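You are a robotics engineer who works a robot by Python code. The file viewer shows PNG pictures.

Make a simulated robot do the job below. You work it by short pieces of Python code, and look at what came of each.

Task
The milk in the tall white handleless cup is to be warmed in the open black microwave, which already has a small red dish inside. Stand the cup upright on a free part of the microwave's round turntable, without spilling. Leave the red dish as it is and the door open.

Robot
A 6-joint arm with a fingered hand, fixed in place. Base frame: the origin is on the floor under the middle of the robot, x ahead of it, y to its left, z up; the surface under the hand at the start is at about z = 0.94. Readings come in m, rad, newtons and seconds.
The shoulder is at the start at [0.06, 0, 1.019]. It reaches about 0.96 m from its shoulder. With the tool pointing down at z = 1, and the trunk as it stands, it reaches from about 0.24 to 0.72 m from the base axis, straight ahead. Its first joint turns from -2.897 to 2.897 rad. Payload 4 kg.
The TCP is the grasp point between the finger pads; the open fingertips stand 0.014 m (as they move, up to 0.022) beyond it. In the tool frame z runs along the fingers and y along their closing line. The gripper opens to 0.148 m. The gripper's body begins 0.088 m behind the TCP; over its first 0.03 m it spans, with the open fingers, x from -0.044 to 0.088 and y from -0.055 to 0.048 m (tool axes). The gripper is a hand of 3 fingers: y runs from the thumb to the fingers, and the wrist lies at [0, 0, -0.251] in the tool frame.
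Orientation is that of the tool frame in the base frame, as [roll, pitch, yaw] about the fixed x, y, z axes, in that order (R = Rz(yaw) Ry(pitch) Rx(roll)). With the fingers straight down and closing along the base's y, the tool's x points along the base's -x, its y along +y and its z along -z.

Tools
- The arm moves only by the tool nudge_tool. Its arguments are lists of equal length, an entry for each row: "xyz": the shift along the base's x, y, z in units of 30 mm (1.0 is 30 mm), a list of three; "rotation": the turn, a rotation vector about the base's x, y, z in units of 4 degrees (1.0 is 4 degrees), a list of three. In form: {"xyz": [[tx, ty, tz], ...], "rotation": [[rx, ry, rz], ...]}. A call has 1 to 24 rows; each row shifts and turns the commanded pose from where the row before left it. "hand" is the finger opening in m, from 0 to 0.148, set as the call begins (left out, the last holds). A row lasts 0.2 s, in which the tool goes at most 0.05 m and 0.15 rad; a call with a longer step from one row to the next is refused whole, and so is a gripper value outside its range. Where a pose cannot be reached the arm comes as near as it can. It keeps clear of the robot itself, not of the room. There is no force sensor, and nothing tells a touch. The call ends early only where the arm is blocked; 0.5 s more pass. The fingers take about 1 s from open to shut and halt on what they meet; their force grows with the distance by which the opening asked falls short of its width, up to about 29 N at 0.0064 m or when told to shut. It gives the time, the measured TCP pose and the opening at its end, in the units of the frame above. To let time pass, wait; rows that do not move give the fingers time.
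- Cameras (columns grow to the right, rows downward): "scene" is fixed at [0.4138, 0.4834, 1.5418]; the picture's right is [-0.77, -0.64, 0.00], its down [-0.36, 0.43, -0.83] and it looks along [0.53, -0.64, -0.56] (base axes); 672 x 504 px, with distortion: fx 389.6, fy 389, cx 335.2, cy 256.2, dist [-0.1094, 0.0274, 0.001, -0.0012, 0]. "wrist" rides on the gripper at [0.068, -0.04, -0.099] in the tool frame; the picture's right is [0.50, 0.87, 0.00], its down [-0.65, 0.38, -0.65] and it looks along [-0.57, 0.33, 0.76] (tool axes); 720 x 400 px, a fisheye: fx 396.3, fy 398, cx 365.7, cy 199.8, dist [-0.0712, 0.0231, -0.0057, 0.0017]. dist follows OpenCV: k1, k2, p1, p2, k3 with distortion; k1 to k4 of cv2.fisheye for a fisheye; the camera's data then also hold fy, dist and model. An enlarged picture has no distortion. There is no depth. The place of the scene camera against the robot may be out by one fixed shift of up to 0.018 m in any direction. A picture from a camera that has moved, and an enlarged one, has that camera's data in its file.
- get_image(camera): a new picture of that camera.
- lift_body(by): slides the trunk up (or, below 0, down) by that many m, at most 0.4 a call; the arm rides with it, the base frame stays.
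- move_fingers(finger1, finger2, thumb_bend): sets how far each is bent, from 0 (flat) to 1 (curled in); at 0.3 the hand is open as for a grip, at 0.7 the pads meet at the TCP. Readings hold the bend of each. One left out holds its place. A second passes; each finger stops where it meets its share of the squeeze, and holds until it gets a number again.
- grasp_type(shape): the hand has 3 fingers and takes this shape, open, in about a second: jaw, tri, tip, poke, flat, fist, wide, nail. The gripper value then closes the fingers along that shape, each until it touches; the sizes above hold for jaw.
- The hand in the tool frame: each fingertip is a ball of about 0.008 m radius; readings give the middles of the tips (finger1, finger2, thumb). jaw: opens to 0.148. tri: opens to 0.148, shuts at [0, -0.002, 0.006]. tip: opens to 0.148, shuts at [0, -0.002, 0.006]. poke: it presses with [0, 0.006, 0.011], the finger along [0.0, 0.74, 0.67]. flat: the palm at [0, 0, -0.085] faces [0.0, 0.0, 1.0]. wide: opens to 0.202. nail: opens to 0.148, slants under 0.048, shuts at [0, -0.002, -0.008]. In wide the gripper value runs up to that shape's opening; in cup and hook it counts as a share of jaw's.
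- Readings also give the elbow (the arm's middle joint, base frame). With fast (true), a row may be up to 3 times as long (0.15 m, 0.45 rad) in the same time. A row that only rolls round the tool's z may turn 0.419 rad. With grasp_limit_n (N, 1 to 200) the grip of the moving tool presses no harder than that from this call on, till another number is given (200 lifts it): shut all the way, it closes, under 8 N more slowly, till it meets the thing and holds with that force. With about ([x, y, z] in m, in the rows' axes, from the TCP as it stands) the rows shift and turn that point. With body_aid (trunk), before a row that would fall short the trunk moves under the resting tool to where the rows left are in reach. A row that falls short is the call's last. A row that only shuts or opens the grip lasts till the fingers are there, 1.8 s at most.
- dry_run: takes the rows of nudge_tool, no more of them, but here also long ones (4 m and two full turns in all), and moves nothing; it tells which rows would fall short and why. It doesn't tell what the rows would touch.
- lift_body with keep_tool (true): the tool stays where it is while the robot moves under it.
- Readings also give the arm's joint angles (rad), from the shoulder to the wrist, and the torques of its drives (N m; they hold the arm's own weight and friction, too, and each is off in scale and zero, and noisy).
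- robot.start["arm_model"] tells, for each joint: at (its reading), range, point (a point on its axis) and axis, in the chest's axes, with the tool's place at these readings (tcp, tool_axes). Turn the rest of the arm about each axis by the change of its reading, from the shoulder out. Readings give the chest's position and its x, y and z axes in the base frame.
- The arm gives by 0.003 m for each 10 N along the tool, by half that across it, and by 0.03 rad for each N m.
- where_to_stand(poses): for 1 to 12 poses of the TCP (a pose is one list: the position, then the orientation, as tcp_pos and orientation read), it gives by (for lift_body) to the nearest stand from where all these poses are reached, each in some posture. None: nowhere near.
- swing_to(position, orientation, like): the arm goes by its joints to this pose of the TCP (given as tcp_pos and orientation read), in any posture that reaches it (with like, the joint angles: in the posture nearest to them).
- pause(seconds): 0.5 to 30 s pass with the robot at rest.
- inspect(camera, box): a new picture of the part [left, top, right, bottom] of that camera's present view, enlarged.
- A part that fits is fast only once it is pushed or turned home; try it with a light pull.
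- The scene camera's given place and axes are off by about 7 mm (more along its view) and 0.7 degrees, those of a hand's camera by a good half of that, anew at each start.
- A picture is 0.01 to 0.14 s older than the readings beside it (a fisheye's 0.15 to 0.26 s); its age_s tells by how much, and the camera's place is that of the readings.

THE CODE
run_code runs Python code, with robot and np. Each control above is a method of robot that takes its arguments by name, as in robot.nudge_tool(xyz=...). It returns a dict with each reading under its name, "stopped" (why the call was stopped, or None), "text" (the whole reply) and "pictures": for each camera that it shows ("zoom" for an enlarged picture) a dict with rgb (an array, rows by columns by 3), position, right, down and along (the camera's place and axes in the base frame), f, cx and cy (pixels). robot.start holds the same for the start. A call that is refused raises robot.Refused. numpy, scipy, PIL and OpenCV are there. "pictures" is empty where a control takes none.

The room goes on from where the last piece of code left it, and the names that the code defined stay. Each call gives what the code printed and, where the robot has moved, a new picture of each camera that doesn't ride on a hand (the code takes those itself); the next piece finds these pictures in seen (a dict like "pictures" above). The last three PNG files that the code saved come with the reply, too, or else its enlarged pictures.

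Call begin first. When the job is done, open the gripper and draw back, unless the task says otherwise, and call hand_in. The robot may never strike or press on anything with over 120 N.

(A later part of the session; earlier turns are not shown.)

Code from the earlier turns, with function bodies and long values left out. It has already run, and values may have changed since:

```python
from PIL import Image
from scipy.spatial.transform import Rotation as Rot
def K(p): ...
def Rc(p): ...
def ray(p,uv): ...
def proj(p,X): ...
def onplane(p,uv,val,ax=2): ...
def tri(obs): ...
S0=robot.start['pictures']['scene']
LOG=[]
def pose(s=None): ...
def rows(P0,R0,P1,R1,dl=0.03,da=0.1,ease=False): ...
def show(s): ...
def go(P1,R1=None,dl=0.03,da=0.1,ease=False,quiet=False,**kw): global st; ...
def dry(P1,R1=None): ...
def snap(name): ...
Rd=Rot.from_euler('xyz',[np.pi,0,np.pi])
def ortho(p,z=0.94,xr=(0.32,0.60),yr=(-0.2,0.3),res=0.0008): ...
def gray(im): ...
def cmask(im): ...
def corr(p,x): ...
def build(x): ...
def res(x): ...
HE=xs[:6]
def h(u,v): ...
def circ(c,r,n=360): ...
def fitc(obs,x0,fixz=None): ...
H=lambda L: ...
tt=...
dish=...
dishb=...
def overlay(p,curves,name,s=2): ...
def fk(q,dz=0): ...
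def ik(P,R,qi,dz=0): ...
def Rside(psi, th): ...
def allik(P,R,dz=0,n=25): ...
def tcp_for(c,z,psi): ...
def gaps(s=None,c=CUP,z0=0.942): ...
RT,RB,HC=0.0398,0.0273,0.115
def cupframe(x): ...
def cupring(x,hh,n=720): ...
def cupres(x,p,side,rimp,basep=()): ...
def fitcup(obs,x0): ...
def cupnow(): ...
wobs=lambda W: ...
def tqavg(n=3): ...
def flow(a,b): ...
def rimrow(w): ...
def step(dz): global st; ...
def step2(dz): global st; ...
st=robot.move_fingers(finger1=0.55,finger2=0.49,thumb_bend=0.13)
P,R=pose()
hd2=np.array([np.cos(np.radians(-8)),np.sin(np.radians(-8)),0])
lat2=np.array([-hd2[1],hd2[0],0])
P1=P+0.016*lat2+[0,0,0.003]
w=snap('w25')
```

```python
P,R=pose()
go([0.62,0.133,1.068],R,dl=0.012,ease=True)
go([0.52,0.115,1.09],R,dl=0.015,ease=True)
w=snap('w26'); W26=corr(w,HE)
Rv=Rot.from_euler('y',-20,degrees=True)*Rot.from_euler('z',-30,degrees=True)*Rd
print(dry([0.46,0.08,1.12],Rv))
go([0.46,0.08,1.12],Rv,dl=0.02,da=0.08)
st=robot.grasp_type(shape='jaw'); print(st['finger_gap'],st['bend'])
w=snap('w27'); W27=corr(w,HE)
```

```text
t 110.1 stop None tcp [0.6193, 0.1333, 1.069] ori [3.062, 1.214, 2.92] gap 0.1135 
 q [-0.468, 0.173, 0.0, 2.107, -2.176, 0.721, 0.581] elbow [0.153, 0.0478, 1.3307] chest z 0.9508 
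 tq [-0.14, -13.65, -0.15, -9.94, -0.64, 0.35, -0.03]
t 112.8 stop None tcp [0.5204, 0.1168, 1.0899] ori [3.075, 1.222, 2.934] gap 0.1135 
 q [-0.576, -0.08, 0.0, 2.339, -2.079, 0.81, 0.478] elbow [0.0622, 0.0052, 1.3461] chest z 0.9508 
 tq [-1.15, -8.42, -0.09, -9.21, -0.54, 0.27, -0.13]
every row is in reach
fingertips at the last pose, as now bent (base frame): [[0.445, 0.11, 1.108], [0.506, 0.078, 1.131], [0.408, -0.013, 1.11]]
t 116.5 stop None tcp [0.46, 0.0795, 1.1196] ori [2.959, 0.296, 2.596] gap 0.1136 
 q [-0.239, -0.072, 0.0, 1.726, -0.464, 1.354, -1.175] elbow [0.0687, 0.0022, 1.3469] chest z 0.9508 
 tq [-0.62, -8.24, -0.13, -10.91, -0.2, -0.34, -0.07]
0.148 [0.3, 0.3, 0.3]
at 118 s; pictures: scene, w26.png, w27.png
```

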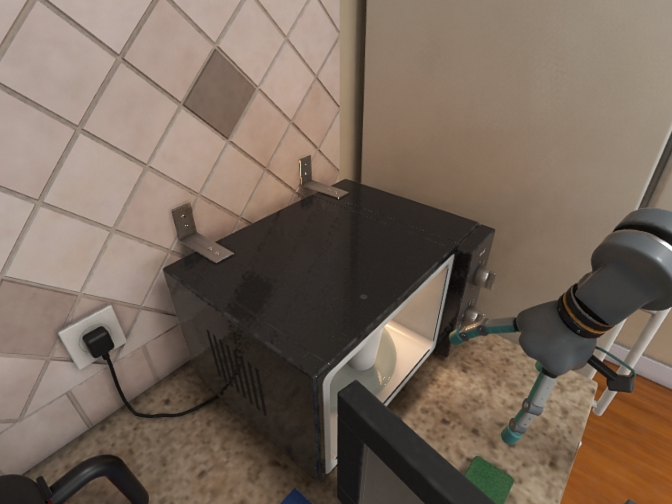

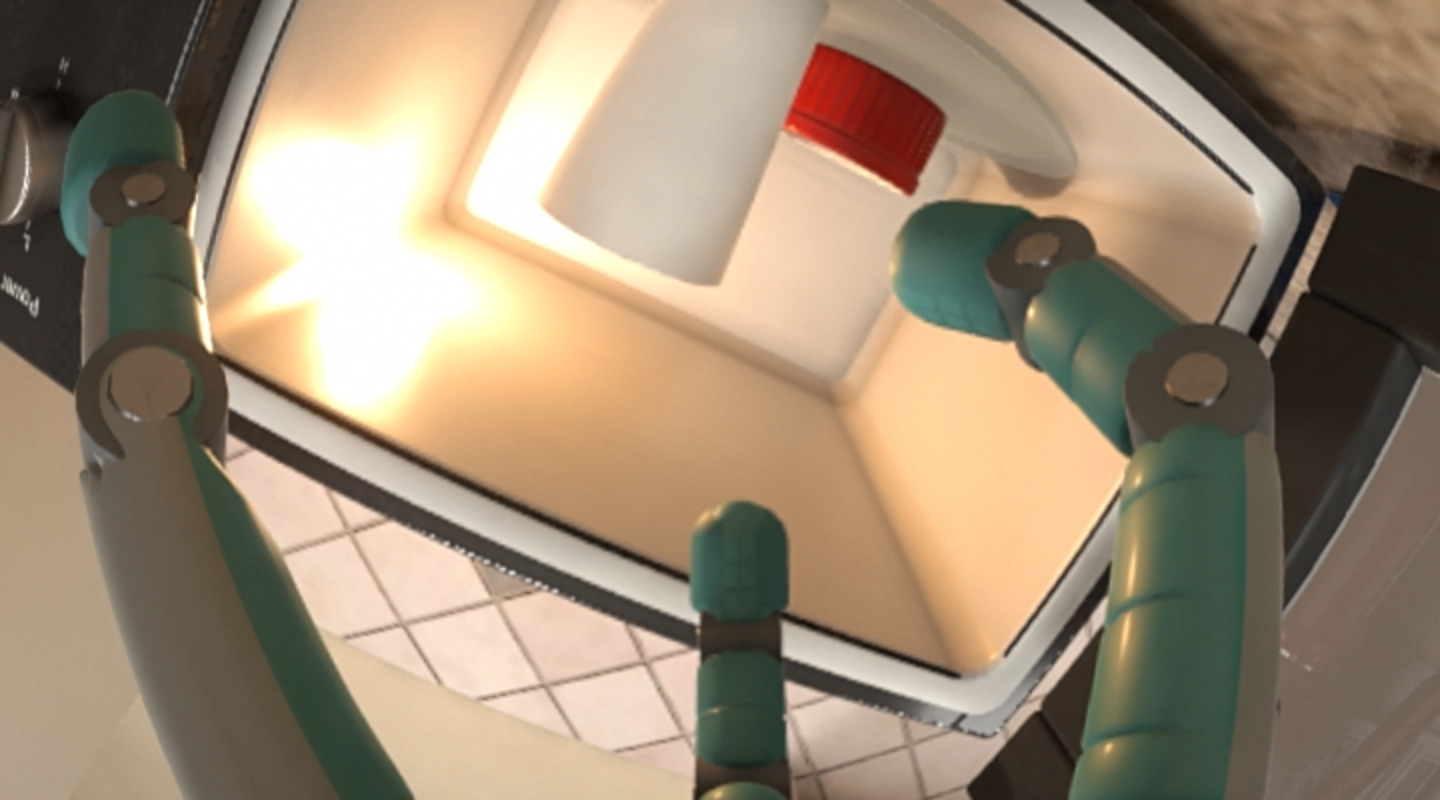

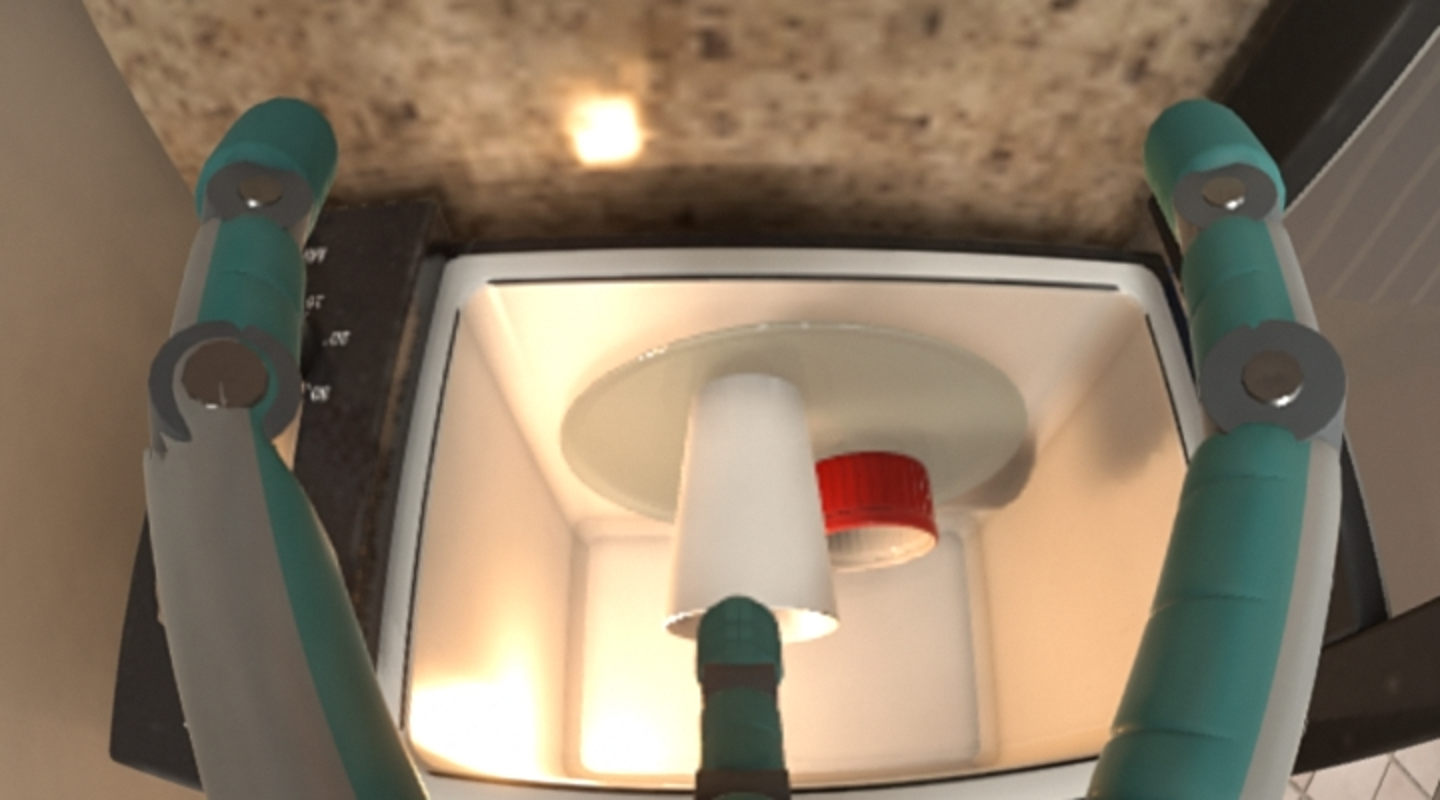

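```python
xf=fitcup([(W27,H([(690,425),(676,525),(810,440),(826,540)]),H([(666,625),(838,623),(690,611),(800,607),(800,641)]),H([(750,373),(712,381),(790,380)])),(W26,H([(650,15),(580,130),(815,42),(775,150),(735,245)]),H([(600,247),(680,279)]))],[0.70,0.09,0.995,0,0])
print('from turntable centre',np.hypot(*(xf[:2]-tt[:2])),'of',tt[3],'gap to dish',np.hypot(*(xf[:2]-dish[:2]))-dish[3]-RT)
go([0.4232,0.0404,1.2326],Rd,dl=0.025,da=0.08)
w=snap('w28'); W28=corr(w,HE)
overlay(W28,[circ(tt[:3],tt[3]),circ(dish[:3],dish[3]),circ(dishb[:3],dishb[3]),cupring(xf,0,360),cupring(xf,HC,360)],'w28.png')
Image.fromarray(np.hstack([S0['rgb'],LOG[-1]['s']['rgb']])).save('cmp.png')
zz=robot.inspect(camera='scene',box=[290,230,620,500])['pictures']['zoom']
Image.fromarray(zz['rgb']).resize((zz['rgb'].shape[1]*2,zz['rgb'].shape[0]*2),Image.BICUBIC).save('zz.png')
```

```text
base [0.7014 0.0897 0.9928] tilt deg [-0.04  0.21] rms 0.93
from turntable centre 0.06494201383629232 of 0.13331337733566967 gap to dish 0.03855878841734553
t 120.2 stop None tcp [0.4234, 0.0395, 1.2332] ori [-3.14, 0.004, 3.137] gap 0.148 
 q [-0.106, 0.129, 0.0, 1.065, -1.009, 2.529, -2.464] elbow [0.1486, 0.0113, 1.3338] chest z 0.9508 
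 tq [-1.05, -11.73, -0.17, -9.06, -0.18, -0.07, -0.07]
at 121 s; pictures: scene, w28.png, cmp.png, zz.png
```

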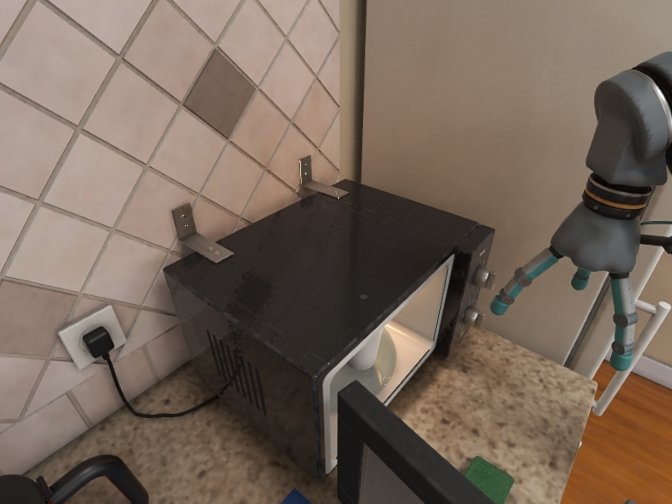

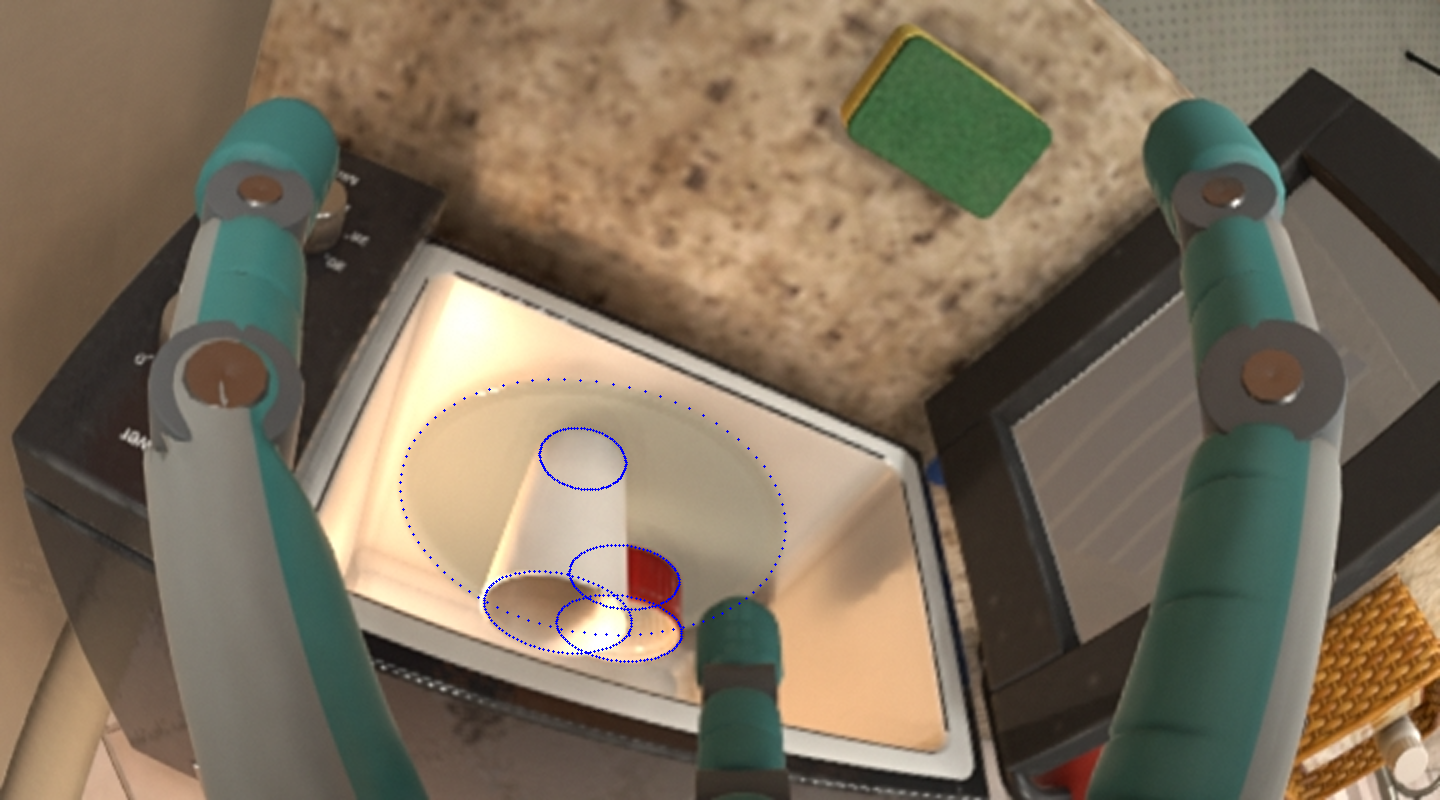

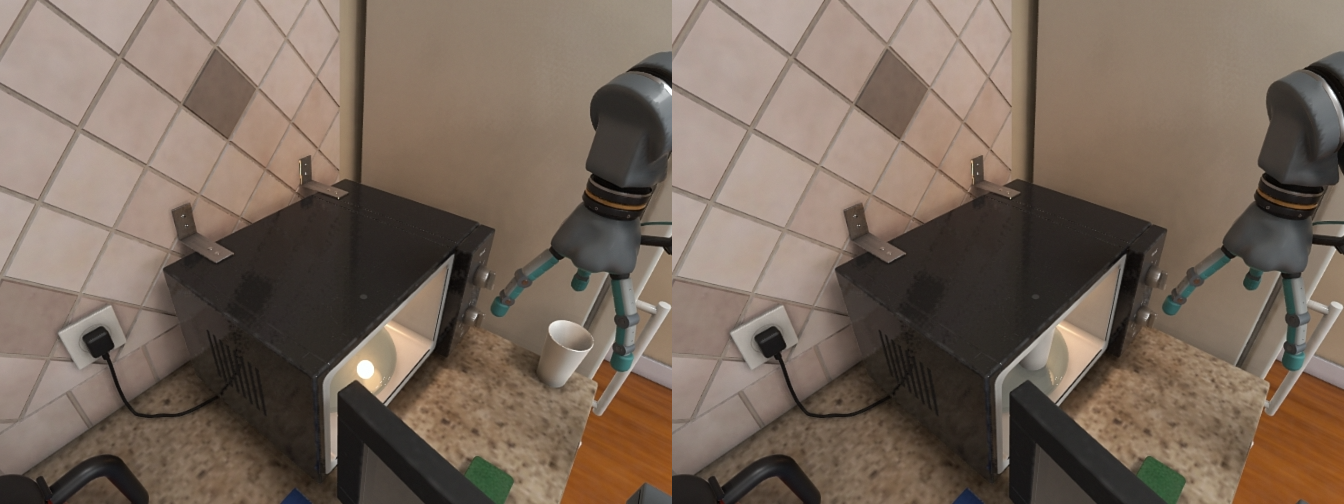

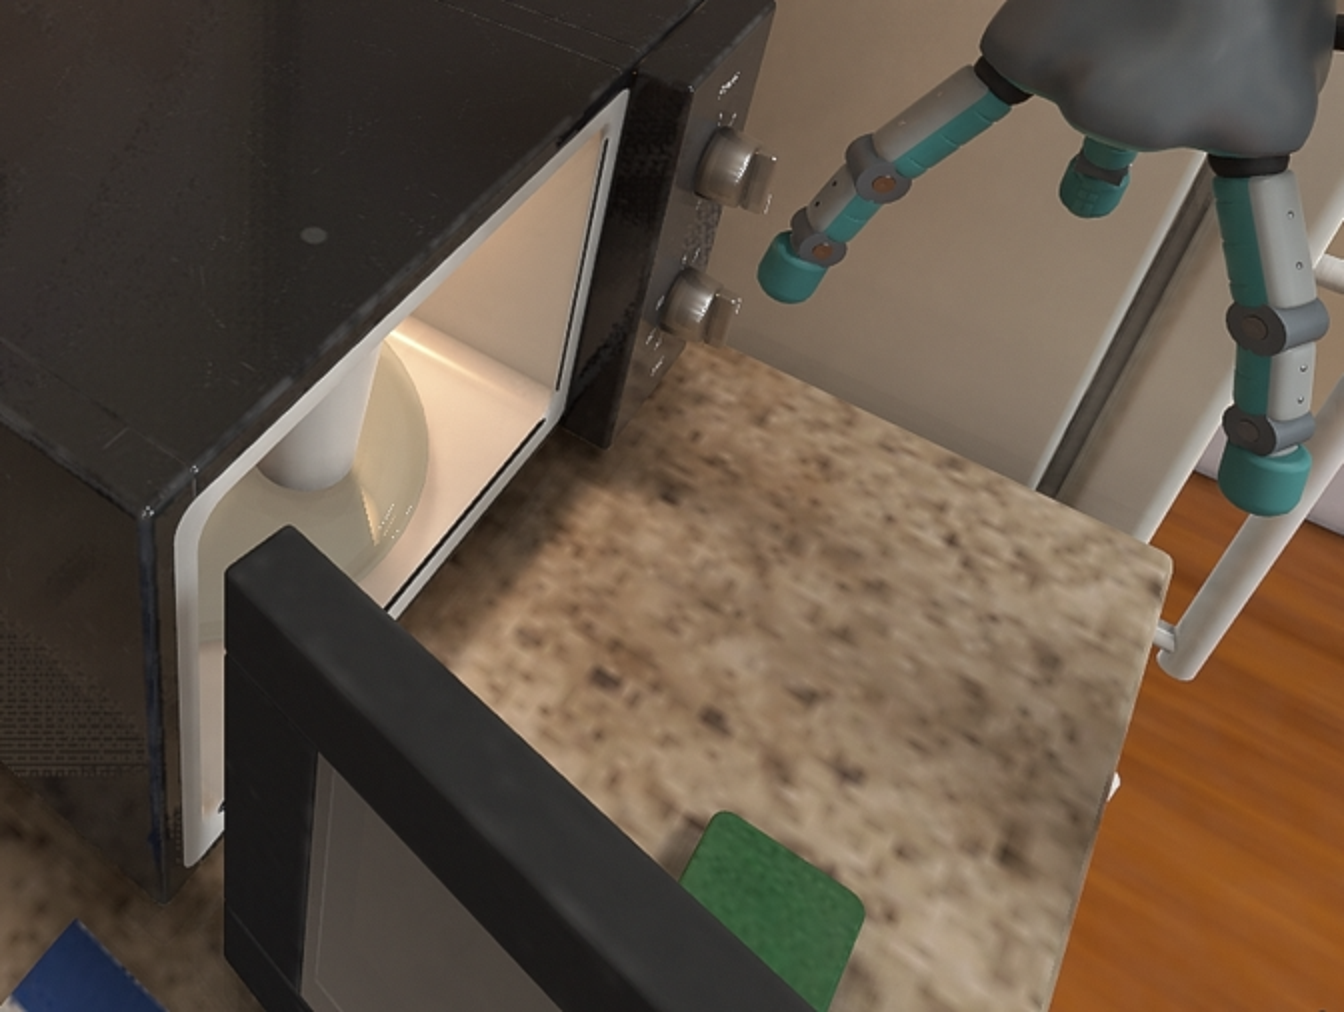

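Request:
hand_in()

```text
Handed in.
```

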